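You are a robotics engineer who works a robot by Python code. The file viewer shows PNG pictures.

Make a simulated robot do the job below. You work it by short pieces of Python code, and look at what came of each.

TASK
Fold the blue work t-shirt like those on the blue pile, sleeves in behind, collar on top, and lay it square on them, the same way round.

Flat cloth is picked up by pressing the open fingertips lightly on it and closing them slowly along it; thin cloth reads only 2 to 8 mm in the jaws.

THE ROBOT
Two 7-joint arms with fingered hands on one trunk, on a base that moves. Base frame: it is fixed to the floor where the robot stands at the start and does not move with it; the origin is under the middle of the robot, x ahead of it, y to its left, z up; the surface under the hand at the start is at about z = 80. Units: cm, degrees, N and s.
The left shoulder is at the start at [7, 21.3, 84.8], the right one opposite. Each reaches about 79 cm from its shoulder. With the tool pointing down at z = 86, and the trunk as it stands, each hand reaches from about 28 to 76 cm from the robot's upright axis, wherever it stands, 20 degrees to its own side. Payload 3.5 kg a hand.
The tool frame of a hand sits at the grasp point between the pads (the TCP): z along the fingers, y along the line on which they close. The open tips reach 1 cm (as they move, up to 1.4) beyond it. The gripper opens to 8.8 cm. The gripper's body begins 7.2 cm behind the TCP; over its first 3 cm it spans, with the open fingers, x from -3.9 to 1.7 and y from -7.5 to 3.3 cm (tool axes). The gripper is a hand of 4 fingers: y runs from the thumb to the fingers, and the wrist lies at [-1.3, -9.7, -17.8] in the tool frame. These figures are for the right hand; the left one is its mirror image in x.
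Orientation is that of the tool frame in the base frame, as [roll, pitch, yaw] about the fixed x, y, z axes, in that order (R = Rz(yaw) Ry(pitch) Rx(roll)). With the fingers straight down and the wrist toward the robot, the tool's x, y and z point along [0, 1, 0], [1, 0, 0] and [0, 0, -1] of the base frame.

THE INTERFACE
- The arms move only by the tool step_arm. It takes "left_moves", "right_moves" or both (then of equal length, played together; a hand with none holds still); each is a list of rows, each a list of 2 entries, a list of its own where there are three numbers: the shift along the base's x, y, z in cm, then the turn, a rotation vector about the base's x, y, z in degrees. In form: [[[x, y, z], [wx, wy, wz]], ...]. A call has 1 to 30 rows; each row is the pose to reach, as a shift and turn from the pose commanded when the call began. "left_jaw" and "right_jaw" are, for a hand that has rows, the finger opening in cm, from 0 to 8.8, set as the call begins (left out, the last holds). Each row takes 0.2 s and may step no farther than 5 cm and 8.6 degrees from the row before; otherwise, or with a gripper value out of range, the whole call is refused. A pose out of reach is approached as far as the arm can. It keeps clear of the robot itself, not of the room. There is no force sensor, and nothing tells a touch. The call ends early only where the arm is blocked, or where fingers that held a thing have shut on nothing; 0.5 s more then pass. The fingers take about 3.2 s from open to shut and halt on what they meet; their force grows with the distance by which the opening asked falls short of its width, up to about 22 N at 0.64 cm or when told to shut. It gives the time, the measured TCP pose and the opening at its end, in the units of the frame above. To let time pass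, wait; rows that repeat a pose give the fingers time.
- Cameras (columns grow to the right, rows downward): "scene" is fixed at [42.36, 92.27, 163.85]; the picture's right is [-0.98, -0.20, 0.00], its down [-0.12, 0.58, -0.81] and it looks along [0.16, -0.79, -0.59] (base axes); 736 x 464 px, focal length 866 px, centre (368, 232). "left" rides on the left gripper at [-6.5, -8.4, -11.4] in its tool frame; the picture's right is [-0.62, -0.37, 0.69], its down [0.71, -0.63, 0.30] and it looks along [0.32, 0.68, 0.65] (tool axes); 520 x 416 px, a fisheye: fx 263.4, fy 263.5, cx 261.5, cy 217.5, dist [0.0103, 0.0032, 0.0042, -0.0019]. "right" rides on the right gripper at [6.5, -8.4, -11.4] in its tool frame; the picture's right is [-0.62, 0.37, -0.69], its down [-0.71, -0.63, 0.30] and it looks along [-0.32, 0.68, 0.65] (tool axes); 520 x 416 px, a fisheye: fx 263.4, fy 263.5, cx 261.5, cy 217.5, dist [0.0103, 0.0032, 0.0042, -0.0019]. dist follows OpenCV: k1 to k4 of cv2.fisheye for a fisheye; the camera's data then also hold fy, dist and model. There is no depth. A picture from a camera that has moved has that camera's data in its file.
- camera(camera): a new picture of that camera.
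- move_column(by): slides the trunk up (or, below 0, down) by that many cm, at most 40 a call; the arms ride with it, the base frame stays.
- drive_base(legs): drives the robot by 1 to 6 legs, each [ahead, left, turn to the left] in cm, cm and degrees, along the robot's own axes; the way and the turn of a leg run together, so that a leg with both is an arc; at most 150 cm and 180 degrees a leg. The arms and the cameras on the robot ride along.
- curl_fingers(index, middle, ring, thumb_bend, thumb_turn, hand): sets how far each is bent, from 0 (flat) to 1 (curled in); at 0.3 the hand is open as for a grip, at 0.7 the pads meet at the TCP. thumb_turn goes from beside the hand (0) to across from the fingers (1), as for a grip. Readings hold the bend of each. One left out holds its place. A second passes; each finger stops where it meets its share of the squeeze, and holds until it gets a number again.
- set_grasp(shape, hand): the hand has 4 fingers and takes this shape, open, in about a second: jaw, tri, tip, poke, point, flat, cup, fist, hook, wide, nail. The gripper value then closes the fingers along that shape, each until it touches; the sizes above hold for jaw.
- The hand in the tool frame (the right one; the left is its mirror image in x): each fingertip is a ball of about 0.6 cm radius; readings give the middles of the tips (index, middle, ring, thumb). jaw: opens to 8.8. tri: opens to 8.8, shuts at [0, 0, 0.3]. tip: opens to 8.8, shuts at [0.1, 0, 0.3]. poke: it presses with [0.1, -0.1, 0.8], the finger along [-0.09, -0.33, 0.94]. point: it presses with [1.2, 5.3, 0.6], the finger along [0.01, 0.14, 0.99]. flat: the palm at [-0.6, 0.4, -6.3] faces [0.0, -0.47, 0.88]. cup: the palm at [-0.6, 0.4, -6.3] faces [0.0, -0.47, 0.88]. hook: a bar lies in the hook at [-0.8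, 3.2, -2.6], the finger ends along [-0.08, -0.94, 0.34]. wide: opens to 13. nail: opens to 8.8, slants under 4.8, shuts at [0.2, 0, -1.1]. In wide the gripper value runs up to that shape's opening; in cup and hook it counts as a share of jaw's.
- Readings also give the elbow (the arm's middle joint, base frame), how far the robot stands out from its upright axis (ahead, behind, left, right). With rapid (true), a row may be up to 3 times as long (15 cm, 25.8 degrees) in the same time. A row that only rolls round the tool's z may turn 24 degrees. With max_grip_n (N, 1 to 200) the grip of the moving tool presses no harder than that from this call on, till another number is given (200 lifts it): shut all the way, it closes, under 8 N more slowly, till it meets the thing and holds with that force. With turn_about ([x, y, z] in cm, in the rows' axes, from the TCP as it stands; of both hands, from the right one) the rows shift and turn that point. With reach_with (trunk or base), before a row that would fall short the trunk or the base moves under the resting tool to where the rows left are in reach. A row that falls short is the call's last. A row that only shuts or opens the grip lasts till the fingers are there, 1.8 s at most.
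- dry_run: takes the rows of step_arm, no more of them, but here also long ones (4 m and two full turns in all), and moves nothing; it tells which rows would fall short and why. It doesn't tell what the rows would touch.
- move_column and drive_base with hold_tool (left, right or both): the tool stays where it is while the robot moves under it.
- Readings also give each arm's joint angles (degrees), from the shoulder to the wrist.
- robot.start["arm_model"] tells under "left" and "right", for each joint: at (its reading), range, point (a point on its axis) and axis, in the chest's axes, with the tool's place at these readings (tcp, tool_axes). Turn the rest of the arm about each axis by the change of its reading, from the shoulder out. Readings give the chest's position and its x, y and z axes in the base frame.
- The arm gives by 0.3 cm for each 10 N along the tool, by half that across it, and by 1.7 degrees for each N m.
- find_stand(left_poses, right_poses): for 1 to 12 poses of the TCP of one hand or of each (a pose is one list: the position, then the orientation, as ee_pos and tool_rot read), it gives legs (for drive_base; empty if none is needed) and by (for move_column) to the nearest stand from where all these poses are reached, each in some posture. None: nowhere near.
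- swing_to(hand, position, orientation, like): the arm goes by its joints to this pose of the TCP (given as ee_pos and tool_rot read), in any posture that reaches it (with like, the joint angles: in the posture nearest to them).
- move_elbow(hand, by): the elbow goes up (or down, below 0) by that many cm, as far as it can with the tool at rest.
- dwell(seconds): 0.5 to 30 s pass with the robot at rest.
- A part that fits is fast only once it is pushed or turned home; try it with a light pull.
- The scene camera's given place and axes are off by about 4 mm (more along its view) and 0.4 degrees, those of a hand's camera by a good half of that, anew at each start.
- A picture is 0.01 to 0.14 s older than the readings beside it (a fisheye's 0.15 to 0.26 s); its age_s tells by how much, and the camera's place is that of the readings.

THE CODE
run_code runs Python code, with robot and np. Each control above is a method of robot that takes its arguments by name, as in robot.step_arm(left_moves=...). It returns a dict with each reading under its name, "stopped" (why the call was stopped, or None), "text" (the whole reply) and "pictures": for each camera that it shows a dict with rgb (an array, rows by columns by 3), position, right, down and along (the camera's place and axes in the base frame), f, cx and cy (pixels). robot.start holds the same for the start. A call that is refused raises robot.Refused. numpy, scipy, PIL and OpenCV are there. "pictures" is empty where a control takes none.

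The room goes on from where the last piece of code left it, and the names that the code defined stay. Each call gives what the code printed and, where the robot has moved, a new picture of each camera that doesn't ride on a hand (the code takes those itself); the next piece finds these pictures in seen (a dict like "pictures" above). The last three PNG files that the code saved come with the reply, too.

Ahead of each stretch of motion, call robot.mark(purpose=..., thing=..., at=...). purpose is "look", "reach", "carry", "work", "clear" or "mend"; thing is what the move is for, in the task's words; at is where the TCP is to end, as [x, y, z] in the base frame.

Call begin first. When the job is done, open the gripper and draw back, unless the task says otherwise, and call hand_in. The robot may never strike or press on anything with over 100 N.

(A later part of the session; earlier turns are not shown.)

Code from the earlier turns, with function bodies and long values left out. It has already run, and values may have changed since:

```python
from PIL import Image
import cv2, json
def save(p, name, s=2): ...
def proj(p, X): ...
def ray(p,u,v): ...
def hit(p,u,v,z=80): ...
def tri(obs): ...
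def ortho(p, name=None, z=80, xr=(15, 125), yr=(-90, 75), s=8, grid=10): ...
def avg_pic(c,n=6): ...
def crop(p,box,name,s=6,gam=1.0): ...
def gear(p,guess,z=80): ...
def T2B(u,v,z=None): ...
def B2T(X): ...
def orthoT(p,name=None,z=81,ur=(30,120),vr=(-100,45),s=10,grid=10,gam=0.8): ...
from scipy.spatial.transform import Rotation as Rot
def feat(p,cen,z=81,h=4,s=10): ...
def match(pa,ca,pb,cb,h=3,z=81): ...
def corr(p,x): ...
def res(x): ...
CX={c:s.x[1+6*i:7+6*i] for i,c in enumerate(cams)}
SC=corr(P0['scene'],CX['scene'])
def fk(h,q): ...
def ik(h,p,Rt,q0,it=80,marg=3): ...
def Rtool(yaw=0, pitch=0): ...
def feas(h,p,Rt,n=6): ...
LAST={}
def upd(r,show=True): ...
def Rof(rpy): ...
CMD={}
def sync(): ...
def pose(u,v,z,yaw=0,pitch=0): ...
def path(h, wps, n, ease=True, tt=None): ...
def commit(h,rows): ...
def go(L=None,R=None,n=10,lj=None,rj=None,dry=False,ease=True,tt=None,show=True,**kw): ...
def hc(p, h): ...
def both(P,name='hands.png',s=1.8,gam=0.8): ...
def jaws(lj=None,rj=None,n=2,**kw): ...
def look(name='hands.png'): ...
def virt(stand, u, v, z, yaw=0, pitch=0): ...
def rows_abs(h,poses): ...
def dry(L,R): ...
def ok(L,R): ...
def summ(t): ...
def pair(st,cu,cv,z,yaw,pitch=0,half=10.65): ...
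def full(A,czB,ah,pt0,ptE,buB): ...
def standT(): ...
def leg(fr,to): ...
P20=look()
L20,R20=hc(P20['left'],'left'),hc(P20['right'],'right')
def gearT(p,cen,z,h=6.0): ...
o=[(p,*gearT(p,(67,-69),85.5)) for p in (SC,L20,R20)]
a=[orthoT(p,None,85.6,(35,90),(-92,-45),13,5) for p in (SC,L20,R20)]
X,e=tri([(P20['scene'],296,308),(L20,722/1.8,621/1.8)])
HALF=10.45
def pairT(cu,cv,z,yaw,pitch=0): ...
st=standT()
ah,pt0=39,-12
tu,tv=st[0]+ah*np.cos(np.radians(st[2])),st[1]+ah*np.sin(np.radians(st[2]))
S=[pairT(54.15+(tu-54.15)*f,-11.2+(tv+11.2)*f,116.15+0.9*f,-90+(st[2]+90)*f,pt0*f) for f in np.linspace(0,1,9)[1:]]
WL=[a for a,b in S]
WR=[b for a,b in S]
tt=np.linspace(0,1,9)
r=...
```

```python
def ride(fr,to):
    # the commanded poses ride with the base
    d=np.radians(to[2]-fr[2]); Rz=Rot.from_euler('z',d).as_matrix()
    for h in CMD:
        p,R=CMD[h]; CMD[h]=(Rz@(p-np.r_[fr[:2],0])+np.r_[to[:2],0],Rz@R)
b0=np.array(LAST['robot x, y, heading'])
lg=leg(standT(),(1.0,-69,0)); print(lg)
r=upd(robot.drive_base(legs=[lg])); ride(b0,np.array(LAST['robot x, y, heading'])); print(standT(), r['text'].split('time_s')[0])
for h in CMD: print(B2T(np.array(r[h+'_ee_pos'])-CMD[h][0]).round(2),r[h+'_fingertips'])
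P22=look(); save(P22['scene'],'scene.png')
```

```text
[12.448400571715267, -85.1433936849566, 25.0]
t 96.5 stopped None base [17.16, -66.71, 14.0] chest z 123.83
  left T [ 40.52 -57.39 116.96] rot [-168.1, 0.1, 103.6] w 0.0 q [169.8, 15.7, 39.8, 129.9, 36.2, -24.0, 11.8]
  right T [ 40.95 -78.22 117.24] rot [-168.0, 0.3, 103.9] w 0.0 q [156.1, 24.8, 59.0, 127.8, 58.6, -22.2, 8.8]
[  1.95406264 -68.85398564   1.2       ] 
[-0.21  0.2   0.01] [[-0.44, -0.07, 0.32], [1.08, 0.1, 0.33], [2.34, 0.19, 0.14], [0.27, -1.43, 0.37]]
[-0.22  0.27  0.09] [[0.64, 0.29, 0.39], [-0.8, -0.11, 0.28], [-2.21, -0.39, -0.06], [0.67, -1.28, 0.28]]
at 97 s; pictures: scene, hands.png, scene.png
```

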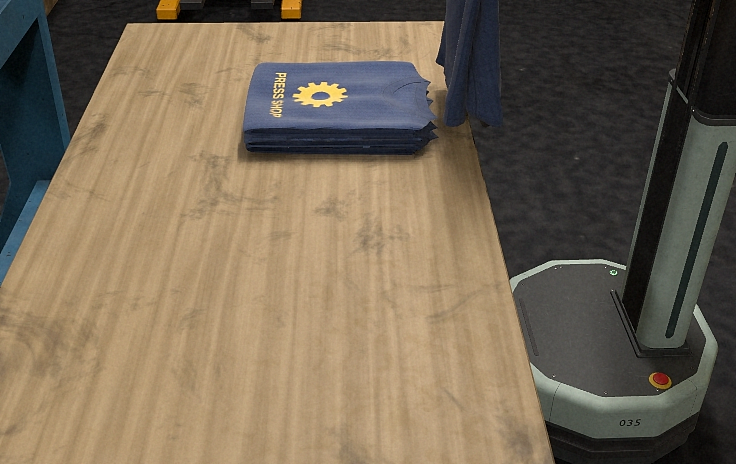

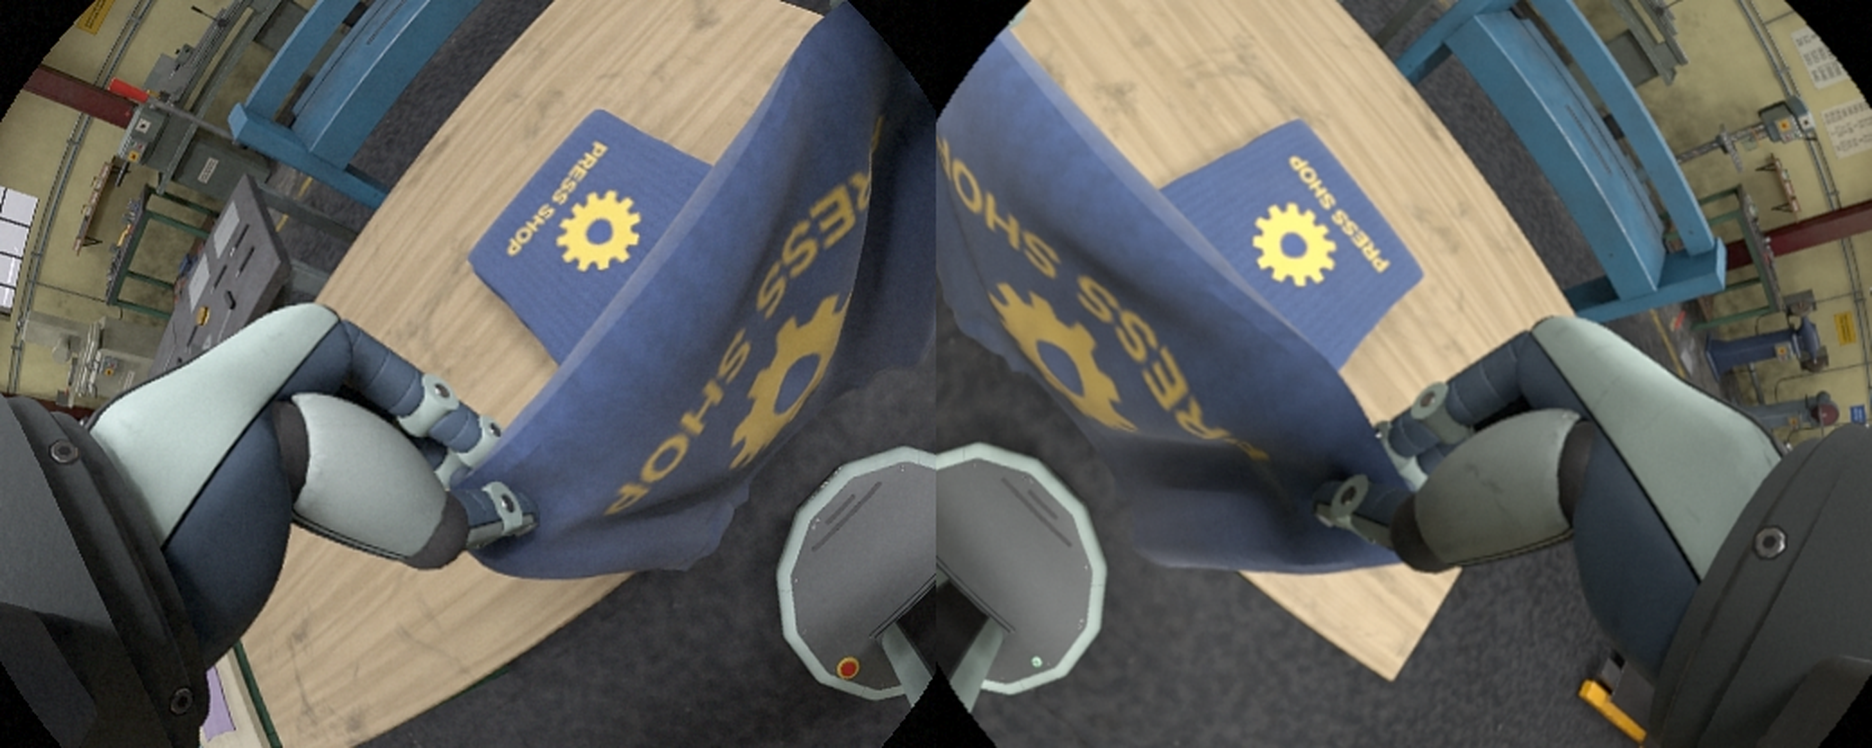

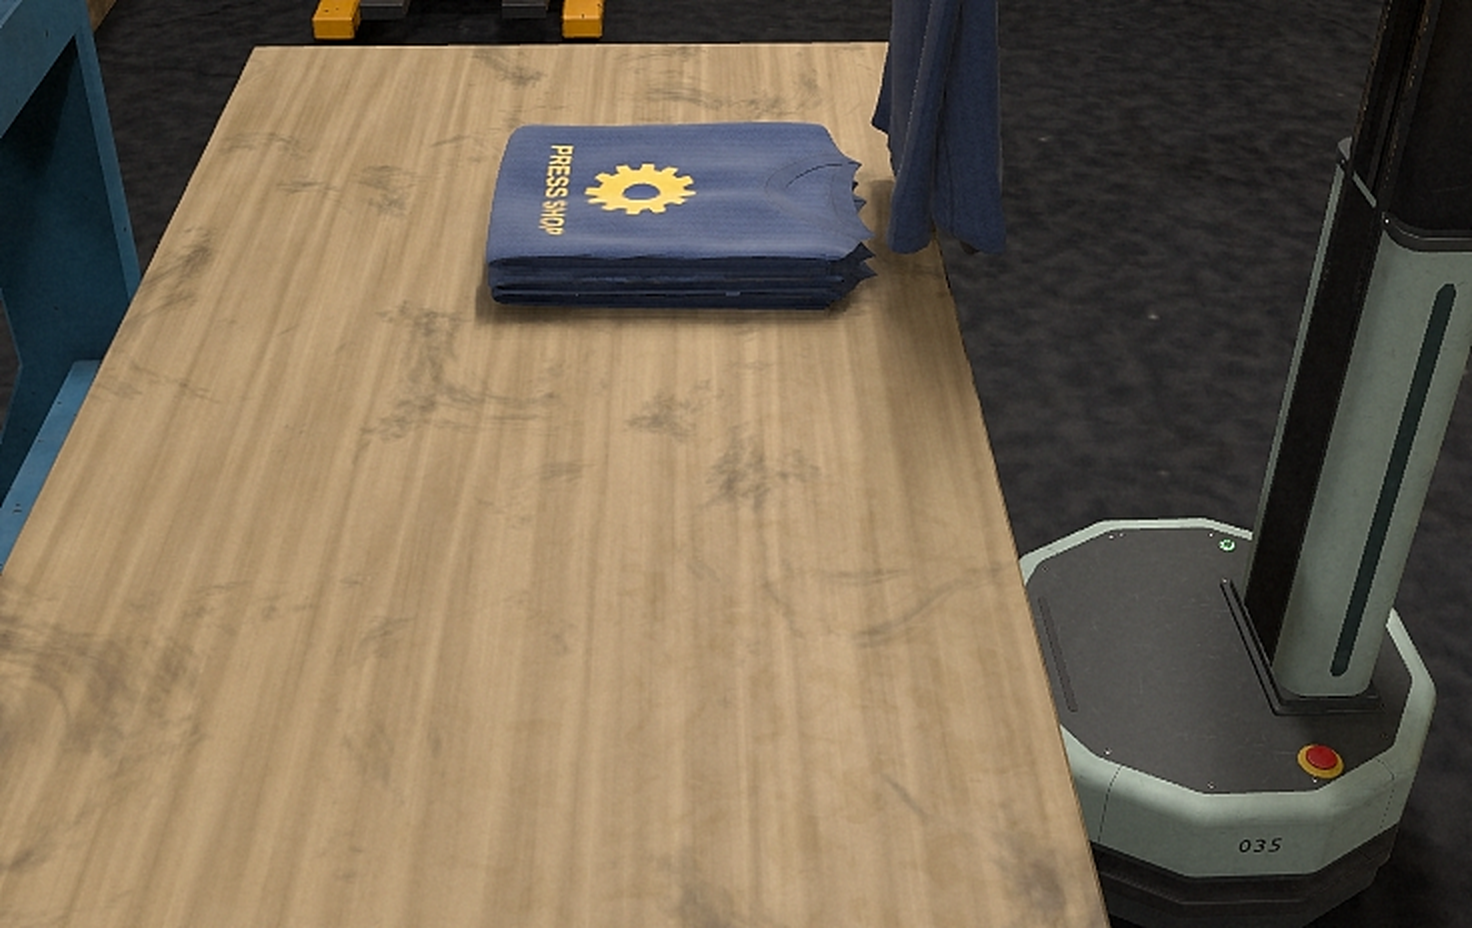

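```python
L22,R22=hc(P22['left'],'left'),hc(P22['right'],'right')
o=[(p,*gearT(p,(67,-68.5),86)) for p in (SC,L22,R22)]
for idx in [(0,1,2),(1,2),(0,1),(0,2)]:
    X,e=tri([o[i] for i in idx]); print(idx,B2T(X).round(2),np.round(e,2))
a=[orthoT(p,None,86,(35,90),(-92,-45),13,5) for p in (SC,L22,R22)]
Image.fromarray(np.hstack(a)).save('a.png')
for n,px,vs in [('hem left',(453,126),(-53,-55,-57)),('hem right',(436,62),(-78,-80,-82)),('shoulder left',(496,127),(-53,-55,-57))]:
    d=B2T(ray(SC,*px)); p0=B2T(SC['position']); print(n,[ (p0+d*(v-p0[1])/d[1]).round(1) for v in vs])
crop(P22['scene'],(400,0,540,170),'b.png',6,0.6)
```

```text
(0, 1, 2) [ 66.85 -69.07  85.73] [0.16 0.34 0.33]
(1, 2) [ 64.4  -68.98  89.02] [0.07 0.07]
(0, 1) [ 66.95 -69.43  85.53] [0.1 0.1]
(0, 2) [ 66.89 -68.77  85.86] [0.13 0.13]
hem left [array([ 43.1, -53. ,  87.6]), array([ 42.8, -55. ,  86.5]), array([ 42.5, -57. ,  85.3])]
hem right [array([ 43.9, -78. ,  88. ]), array([ 43.7, -80. ,  87.1]), array([ 43.5, -82. ,  86.1])]
shoulder left [array([ 35.4, -53. ,  87.4]), array([ 35. , -55. ,  86.2]), array([ 34.6, -57. ,  85.1])]
at 97 s; pictures: a.png, b.png
```

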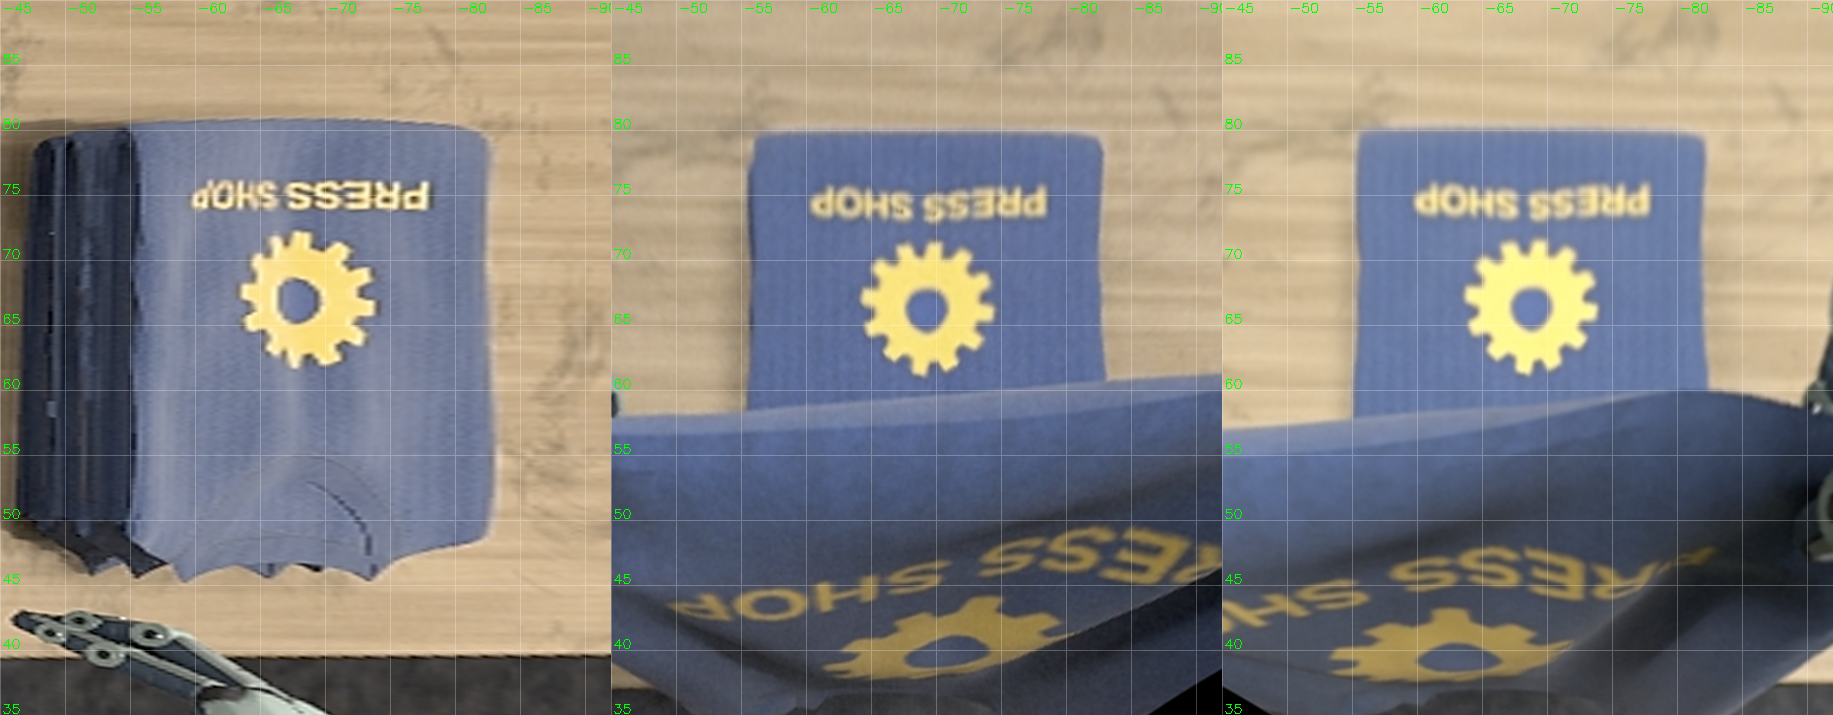

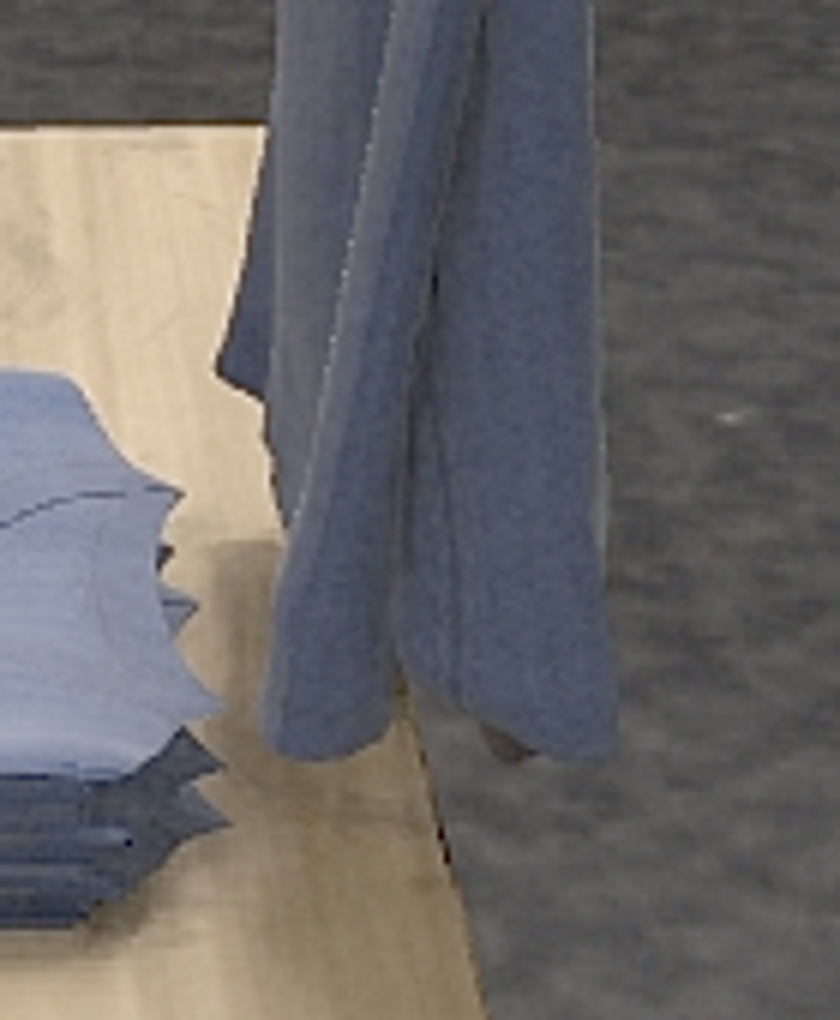

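```python
robot.mark(purpose='carry',thing='folded blue work t-shirt, lay it square on the blue pile',at=[float(x) for x in T2B(79.3,-59,87.9)])
r=upd(robot.move_column(by=-2.6),False)
for h in CMD: CMD[h]=(CMD[h][0]+np.array([0,0,-2.6]),CMD[h][1])
b0=np.array(LAST['robot x, y, heading'])
lg=leg(standT(),(10.4,-69.8,0)); print(lg)
r=upd(robot.drive_base(legs=[lg])); ride(b0,np.array(LAST['robot x, y, heading'])); print(standT(), r['text'].split('time_s')[0])
for h in CMD: print(B2T(np.array(r[h+'_ee_pos'])-CMD[h][0]).round(2),r[h+'_fingertips'])
P23={c:robot.camera(camera=c)['pictures'][c] for c in('scene','left','right')}; both(P23)
crop(P23['scene'],(230,0,540,180),'b.png',5,0.6)
```

```text
[8.438039502727968, -1.0246974867706027, -1.1999999999999993]
t 100.3 stopped None base [25.9, -66.05, 12.5] chest z 121.18
  left T [ 49.29 -59.36 114.37] rot [-168.1, 0.0, 102.4] w 0.0 q [170.0, 15.7, 39.9, 130.0, 36.2, -24.1, 11.9]
  right T [ 49.3  -80.17 114.61] rot [-168.0, 0.2, 102.5] w 0.0 q [156.3, 24.9, 59.0, 127.9, 58.5, -22.3, 8.8]
[ 10.62309001 -70.14672094  -0.3       ] 
[-0.39  0.54  0.02] [[-0.44, -0.07, 0.32], [1.08, 0.1, 0.33], [2.34, 0.19, 0.14], [0.27, -1.43, 0.37]]
[-0.27  0.63  0.06] [[0.64, 0.29, 0.39], [-0.8, -0.11, 0.28], [-2.21, -0.39, -0.06], [0.67, -1.28, 0.28]]
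at 101 s; pictures: scene, hands.png, b.png
```

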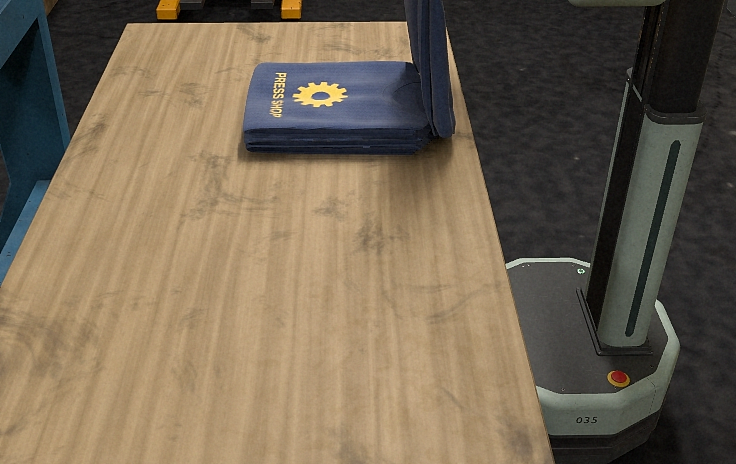

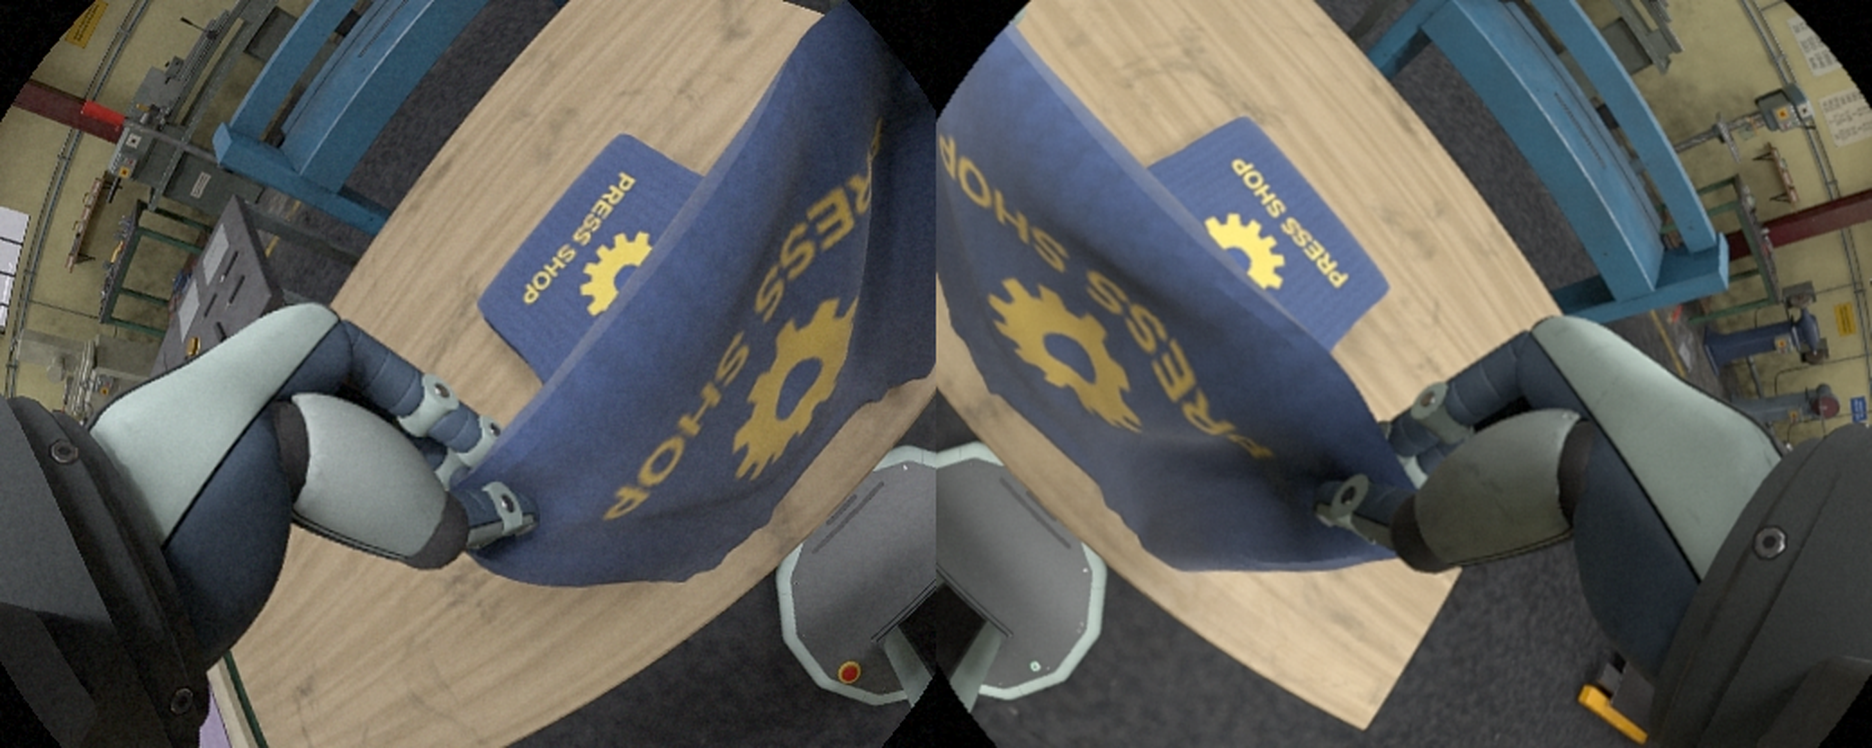

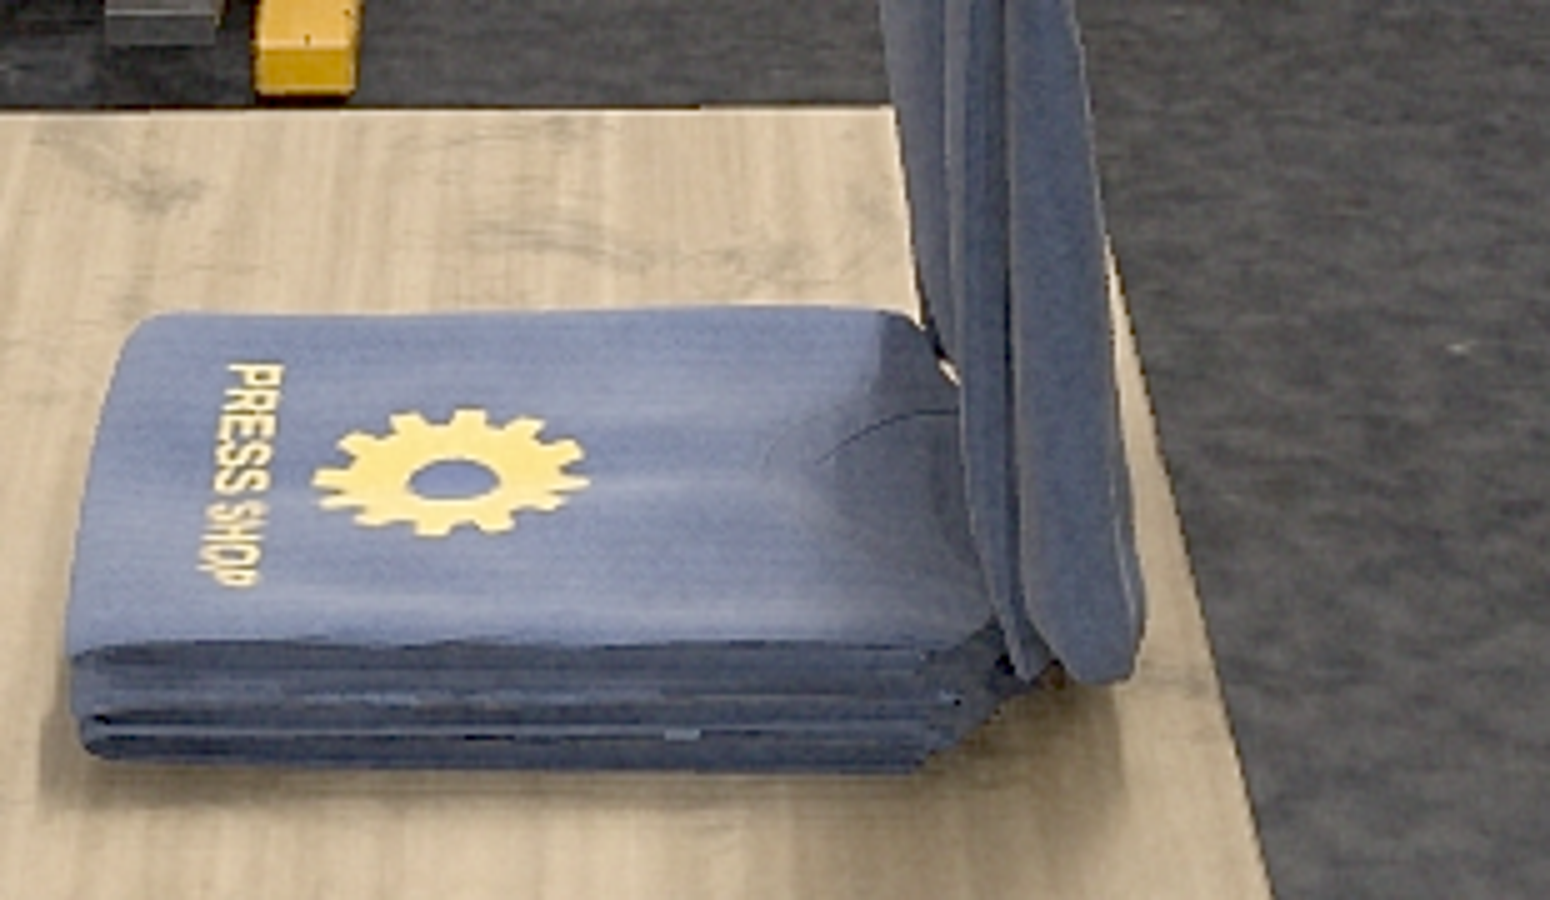

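```python
sync()
VC=-69.6
W=[(55.5,109.6,-11,10.5),(63.5,101.5,-10,10.55),(71,94,-8,10.6),(75.3,89.9,-7,10.6),(77.8,88.1,-6,10.6)]
WL=[pose(u,VC+hf,z-0.12,0,p) for u,z,p,hf in W]; WR=[pose(u,VC-hf,z+0.12,0,p) for u,z,p,hf in W]
r=go(WL,WR,28,dry=True)
if 'every row is in reach' in r['text']:
    r=go(WL,WR,28)
    P24={c:robot.camera(camera=c)['pictures'][c] for c in('scene','left','right')}; both(P24)
    crop(P24['scene'],(200,0,510,180),'b.png',5,0.6)
    S24=corr(P24['scene'],CX['scene'])
    a=[orthoT(p,None,87.3,(35,90),(-92,-45),13,5) for p in (S24,hc(P24['left'],'left'),hc(P24['right'],'right'))]
    Image.fromarray(np.hstack(a)).save('a.png')
```

```text
every row is in reach
left fingertips at the last pose, as now bent (base frame): [[89.1, -40.7, 87.7], [88.9, -39.1, 87.6], [88.6, -37.8, 87.8], [87.6, -40.2, 87.8]]
right fingertips at the last pose, as now bent (base frame): [[93.8, -60.3, 87.8], [93.7, -61.8, 87.9], [93.8, -63.2, 88.3], [92.2, -60.6, 88.0]]
t 107.8 stopped None base [25.88, -66.06, 12.5] chest z 121.2
  left T [ 77.76 -59.04  88.05] rot [-174.1, 0.0, 102.8] w 0.0 q [100.8, -2.1, 23.4, 54.3, 23.4, -12.3, -11.7]
  right T [ 77.71 -80.08  88.33] rot [-174.0, 0.1, 102.9] w 0.0 q [98.2, -0.5, 33.8, 51.0, 31.4, -10.3, -20.8]
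  err left [-0.04 -0.04  0.07] tips [[-0.44, -0.07, 0.32], [1.13, 0.05, 0.41], [2.34, 0.19, 0.14], [0.27, -1.43, 0.37]] bend [0.71, 0.71, 0.71, 0.64, 1.0]
  err right [-0.09  0.12  0.11] tips [[0.64, 0.37, 0.5], [-0.8, -0.11, 0.28], [-2.17, -0.51, -0.11], [0.67, -1.28, 0.28]] bend [0.68, 0.72, 0.73, 0.66, 0.97]
at 108 s; pictures: scene, hands.png, b.png, a.png
```

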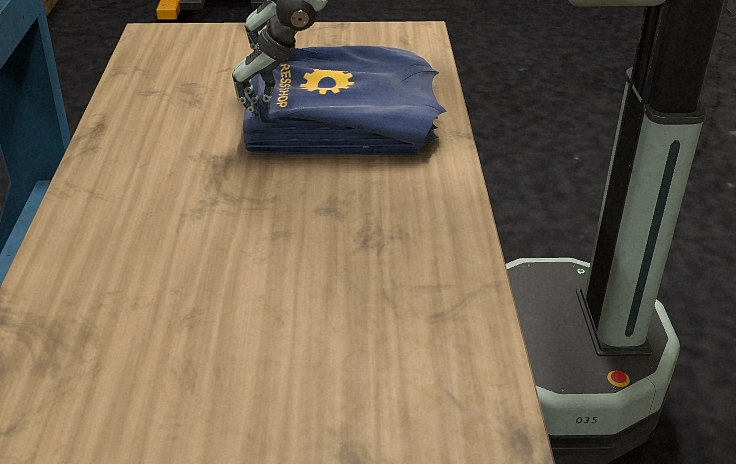

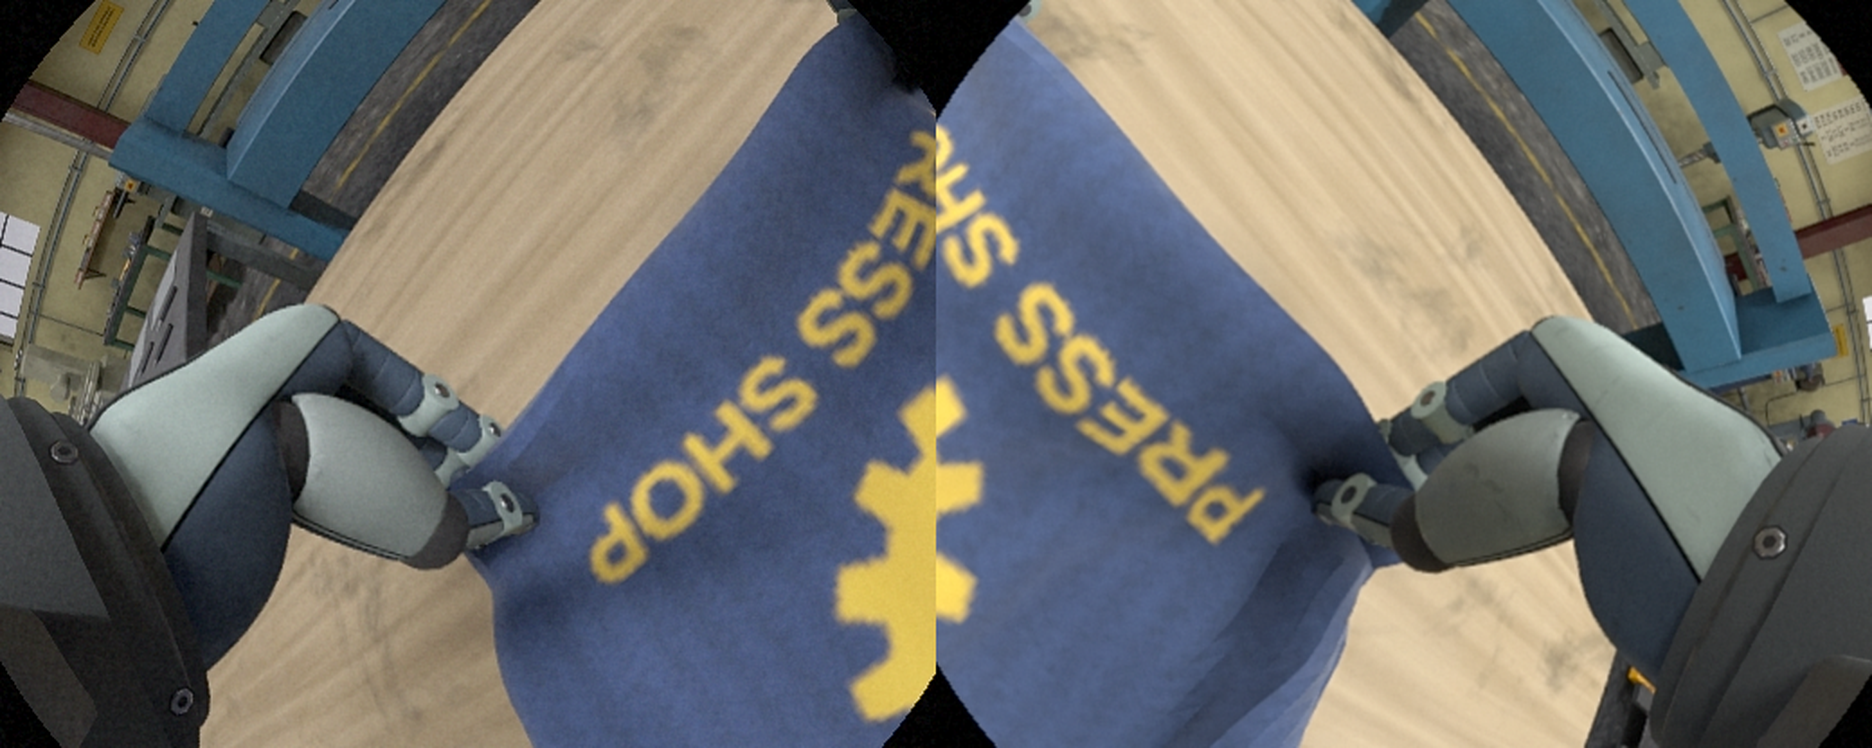

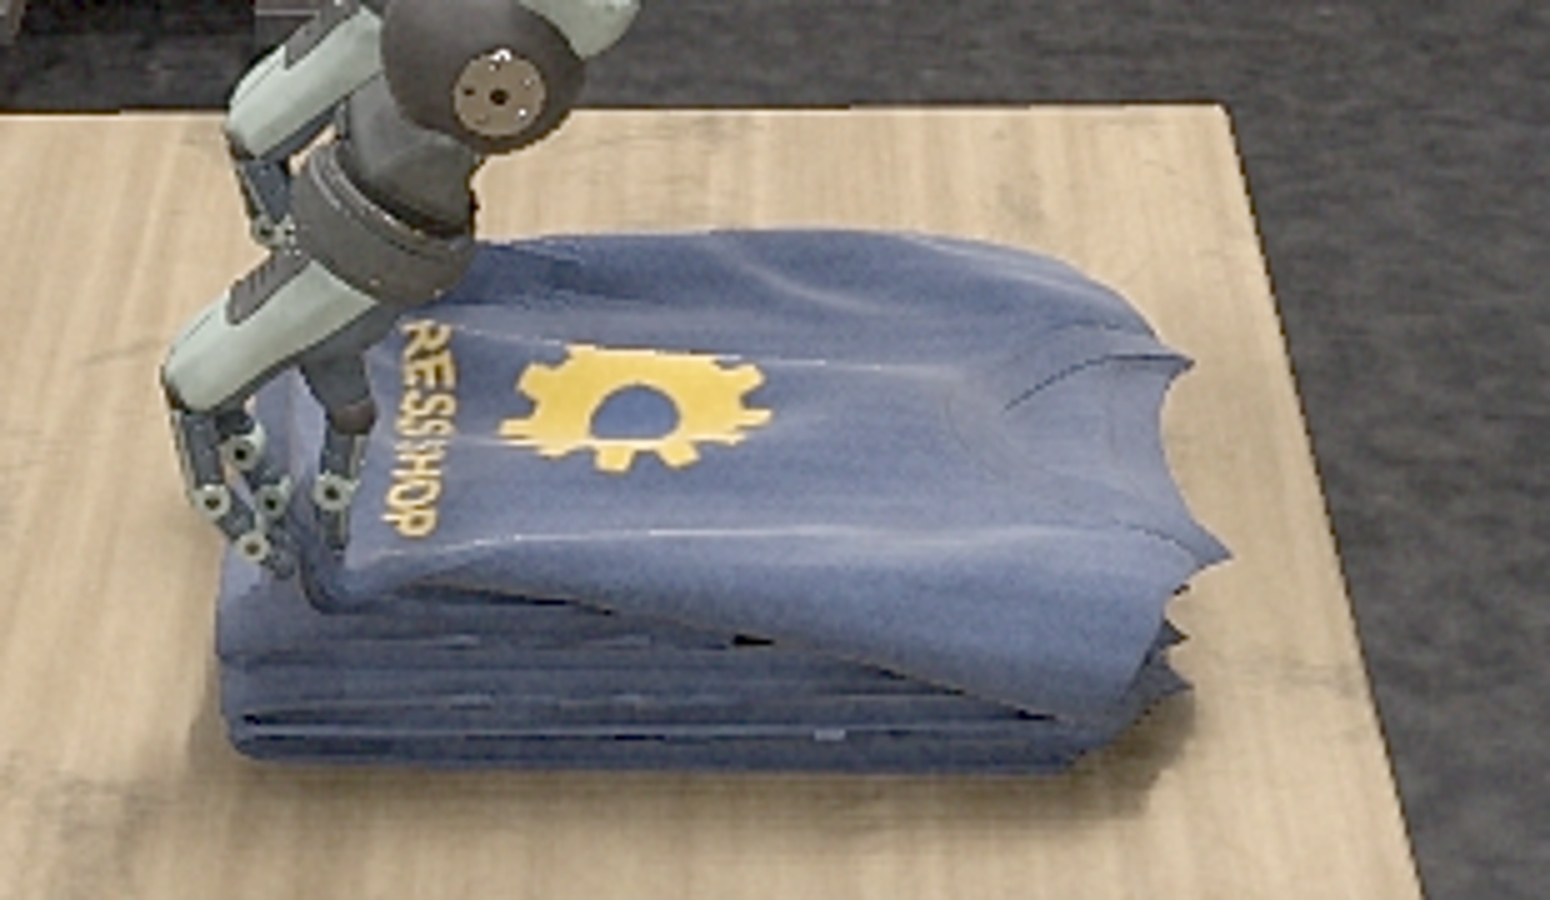

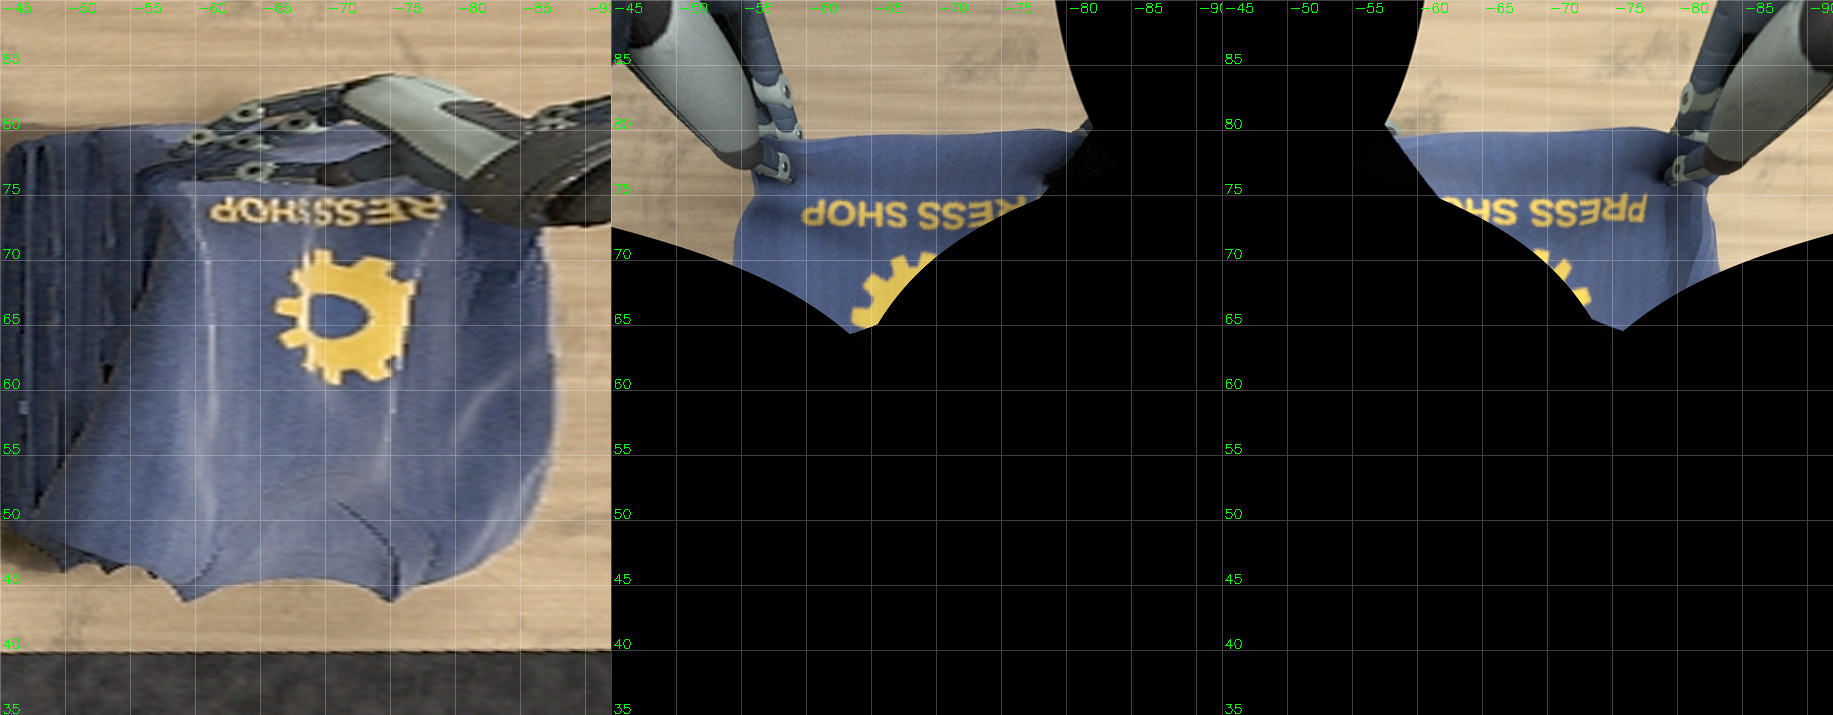

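```python
VC=-69.8; hf=10.6
r=go([pose(79.3,VC+hf,87.8,0,-5)],[pose(79.3,VC-hf,88.05,0,-5)],4)
robot.mark(purpose='clear',thing='folded blue work t-shirt, let go on the pile',at=[float(x) for x in T2B(80,-59.2,94)])
W=[(80.3,88.2,-4),(81.0,89.0,-2),(80.5,94.5,4)]
WL=[pose(u,VC+hf,z-0.12,0,p) for u,z,p in W]; WR=[pose(u,VC-hf,z+0.12,0,p) for u,z,p in W]
r=go(WL,WR,12,dry=True,tt=[0,0.4,0.62,1],ease=False)
if 'every row is in reach' in r['text']:
    r=go(WL,WR,12,lj=4.5,rj=4.5,tt=[0,0.4,0.62,1],ease=False)
    P25=look(); crop(P25['scene'],(200,0,510,180),'b.png',5,0.6)
```

```text
t 109.1 stopped None base [25.88, -66.06, 12.5] chest z 121.19
  left T [ 79.29 -59.18  87.88] rot [-175.0, -0.1, 102.8] w 0.0 q [97.4, -3.8, 22.2, 46.7, 22.8, -15.4, -12.5]
  right T [ 79.28 -80.25  88.27] rot [-174.9, -0.1, 103.0] w 0.0 q [95.2, -2.4, 32.3, 43.0, 30.1, -13.9, -22.2]
  err left [-0.01  0.02  0.08] tips [[-0.44, -0.07, 0.32], [1.13, 0.05, 0.41], [2.34, 0.19, 0.14], [0.27, -1.43, 0.37]] bend [0.71, 0.71, 0.71, 0.64, 1.0]
  err right [-0.02  0.15  0.22] tips [[0.64, 0.37, 0.5], [-0.8, -0.11, 0.28], [-2.17, -0.51, -0.11], [0.67, -1.28, 0.28]] bend [0.68, 0.72, 0.73, 0.66, 0.97]
   
every row is in reach
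left fingertips at the last pose, as now bent (base frame): [[91.9, -40.3, 94.1], [91.6, -38.7, 94.0], [91.3, -37.4, 94.3], [90.3, -39.8, 94.0]]
right fingertips at the last pose, as now bent (base frame): [[96.6, -59.9, 94.2], [96.5, -61.3, 94.3], [96.4, -62.8, 94.7], [95.0, -60.1, 94.2]]
t 112.6 stopped None base [25.88, -66.06, 12.5] chest z 121.25
  left T [ 80.63 -59.12  94.42] rot [176.1, 0.1, 102.6] w 4.47 q [108.9, -0.6, 24.0, 61.7, 22.4, -3.8, -10.4]
  right T [ 80.54 -80.36  94.63] rot [175.9, 0.0, 102.7] w 4.59 q [105.7, 3.1, 36.8, 59.2, 31.2, -0.4, -20.8]
  err left [0.13 0.08 0.04] tips [[-0.41, 2.8, 0.31], [0.87, 2.79, 0.36], [2.37, 3.0, -0.03], [0.05, -3.02, 0.16]] bend [0.5, 0.49, 0.5, 0.5, 1.0]
  err right [0.04 0.04 0.01] tips [[0.44, 2.96, 0.32], [-0.93, 2.89, 0.4], [-2.27, 2.97, -0.08], [-0.05, -2.98, 0.3]] bend [0.5, 0.5, 0.49, 0.49, 1.0]
at 113 s; pictures: scene, hands.png, b.png
```

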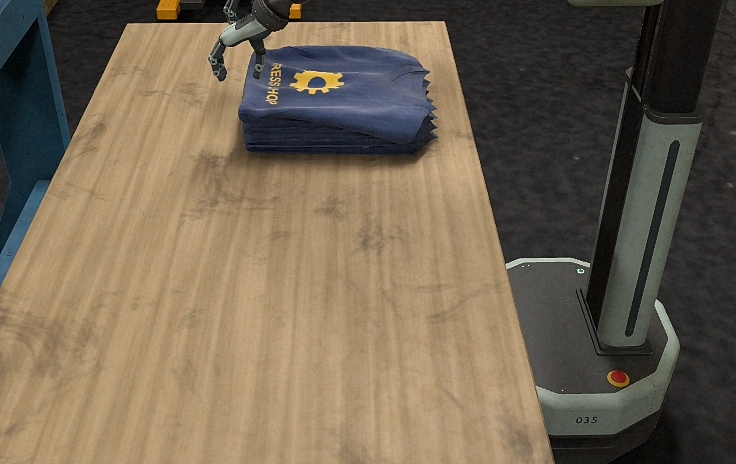

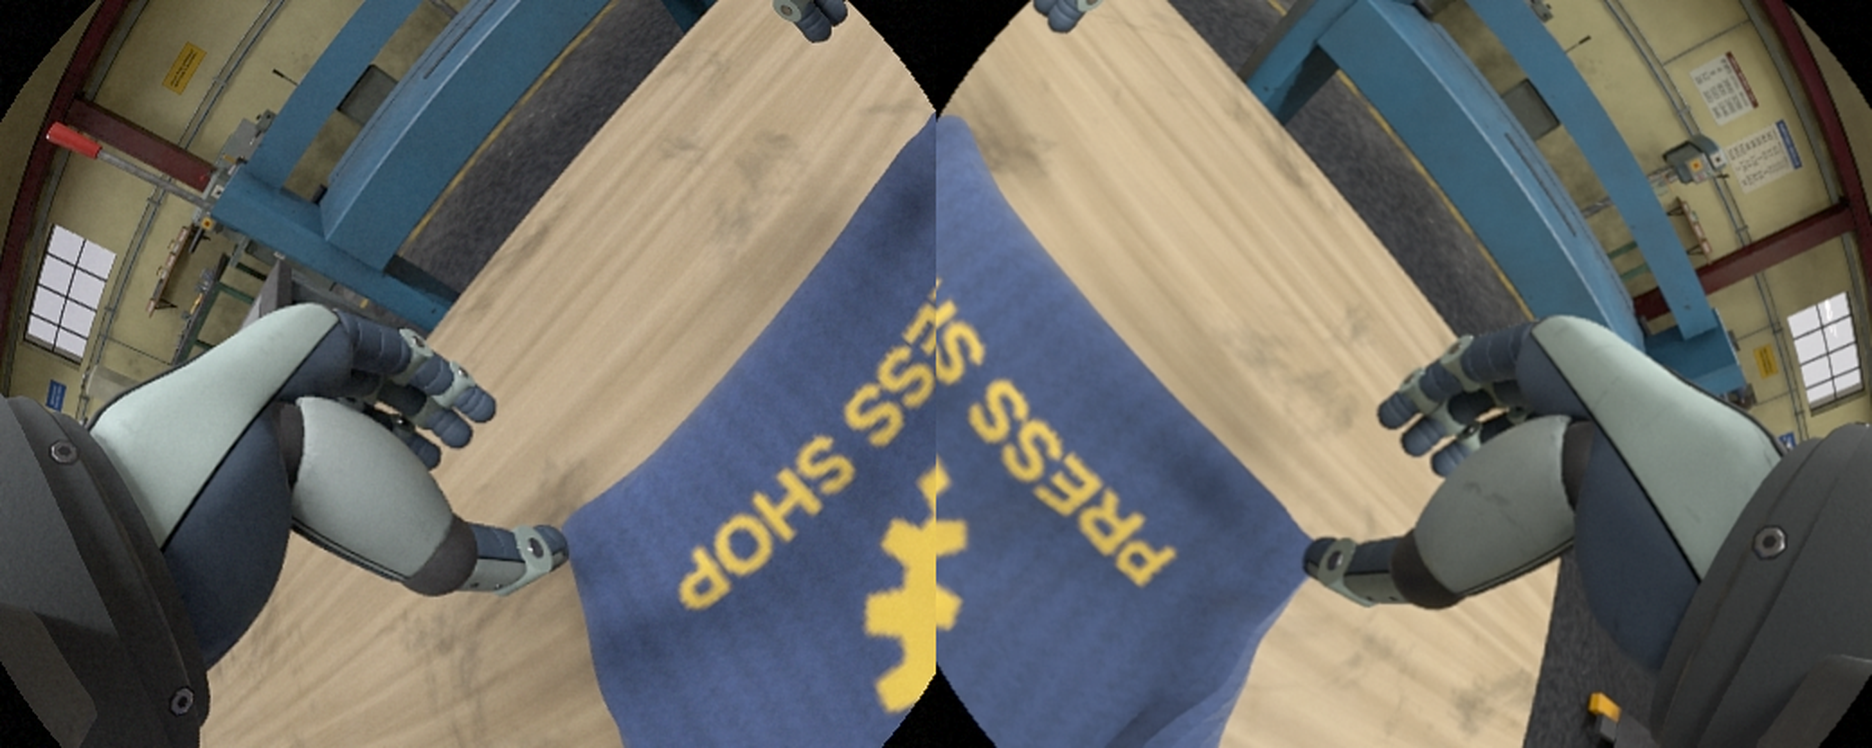

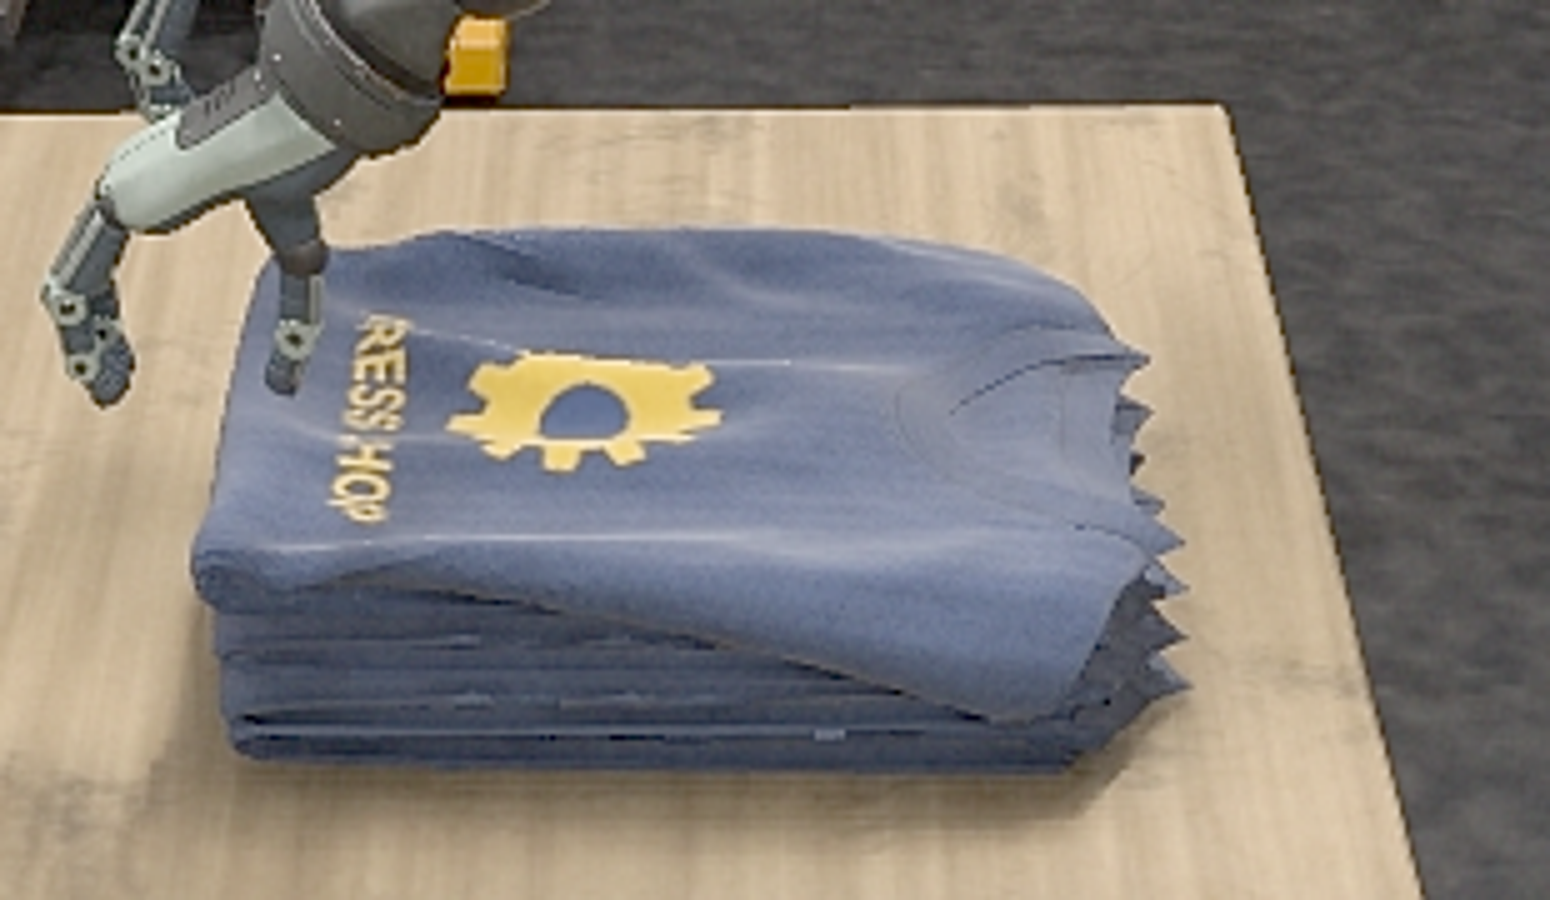

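```python
robot.mark(purpose='clear',thing='folded blue work t-shirt, draw back from the pile',at=[float(x) for x in T2B(46,-55,99)])
WL=[pose(66,-57.5,98,0,8),pose(47,-55,98,0,12)]; WR=[pose(66,-81.5,98,0,8),pose(47,-83,98,0,12)]
r=go(WL,WR,15,dry=True)
if 'every row is in reach' in r['text']:
    r=go(WL,WR,15)
    P26=look(); save(P26['left'],'left.png'); save(P26['right'],'right.png')
    a=[orthoT(p,None,87.3,(35,90),(-95,-43),12,5) for p in (P26['scene'],hc(P26['left'],'left'),hc(P26['right'],'right'))]
    Image.fromarray(np.hstack(a)).save('a.png')
```

```text
left hand would fall short: row 12, 13, 14, 15 (row 12: joint 4 at its end (1 is at the shoulder); short by 0.4 cm and 0.0 degrees; the last pose is in reach with the trunk moved by -25.0 cm; with reach_with the robot looks for a place from which the rows are in reach)
right hand would fall short: row 13, 14, 15 (row 13: joint 4 at its end (1 is at the shoulder); short by 1.8 cm and 0.0 degrees; the last pose is in reach with the trunk moved by -25.0 cm; with reach_with the robot looks for a place from which the rows are in reach)
left fingertips at the last pose, as now bent (base frame): [[61.0, -43.0, 98.3], [60.7, -41.6, 98.2], [60.4, -40.2, 98.6], [55.3, -43.7, 97.2]]
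right fingertips at the last pose, as now bent (base frame): [[67.0, -69.4, 98.3], [67.3, -70.7, 98.3], [67.5, -72.1, 98.6], [61.5, -71.1, 97.1]]
at 113 s; pictures: scene
```

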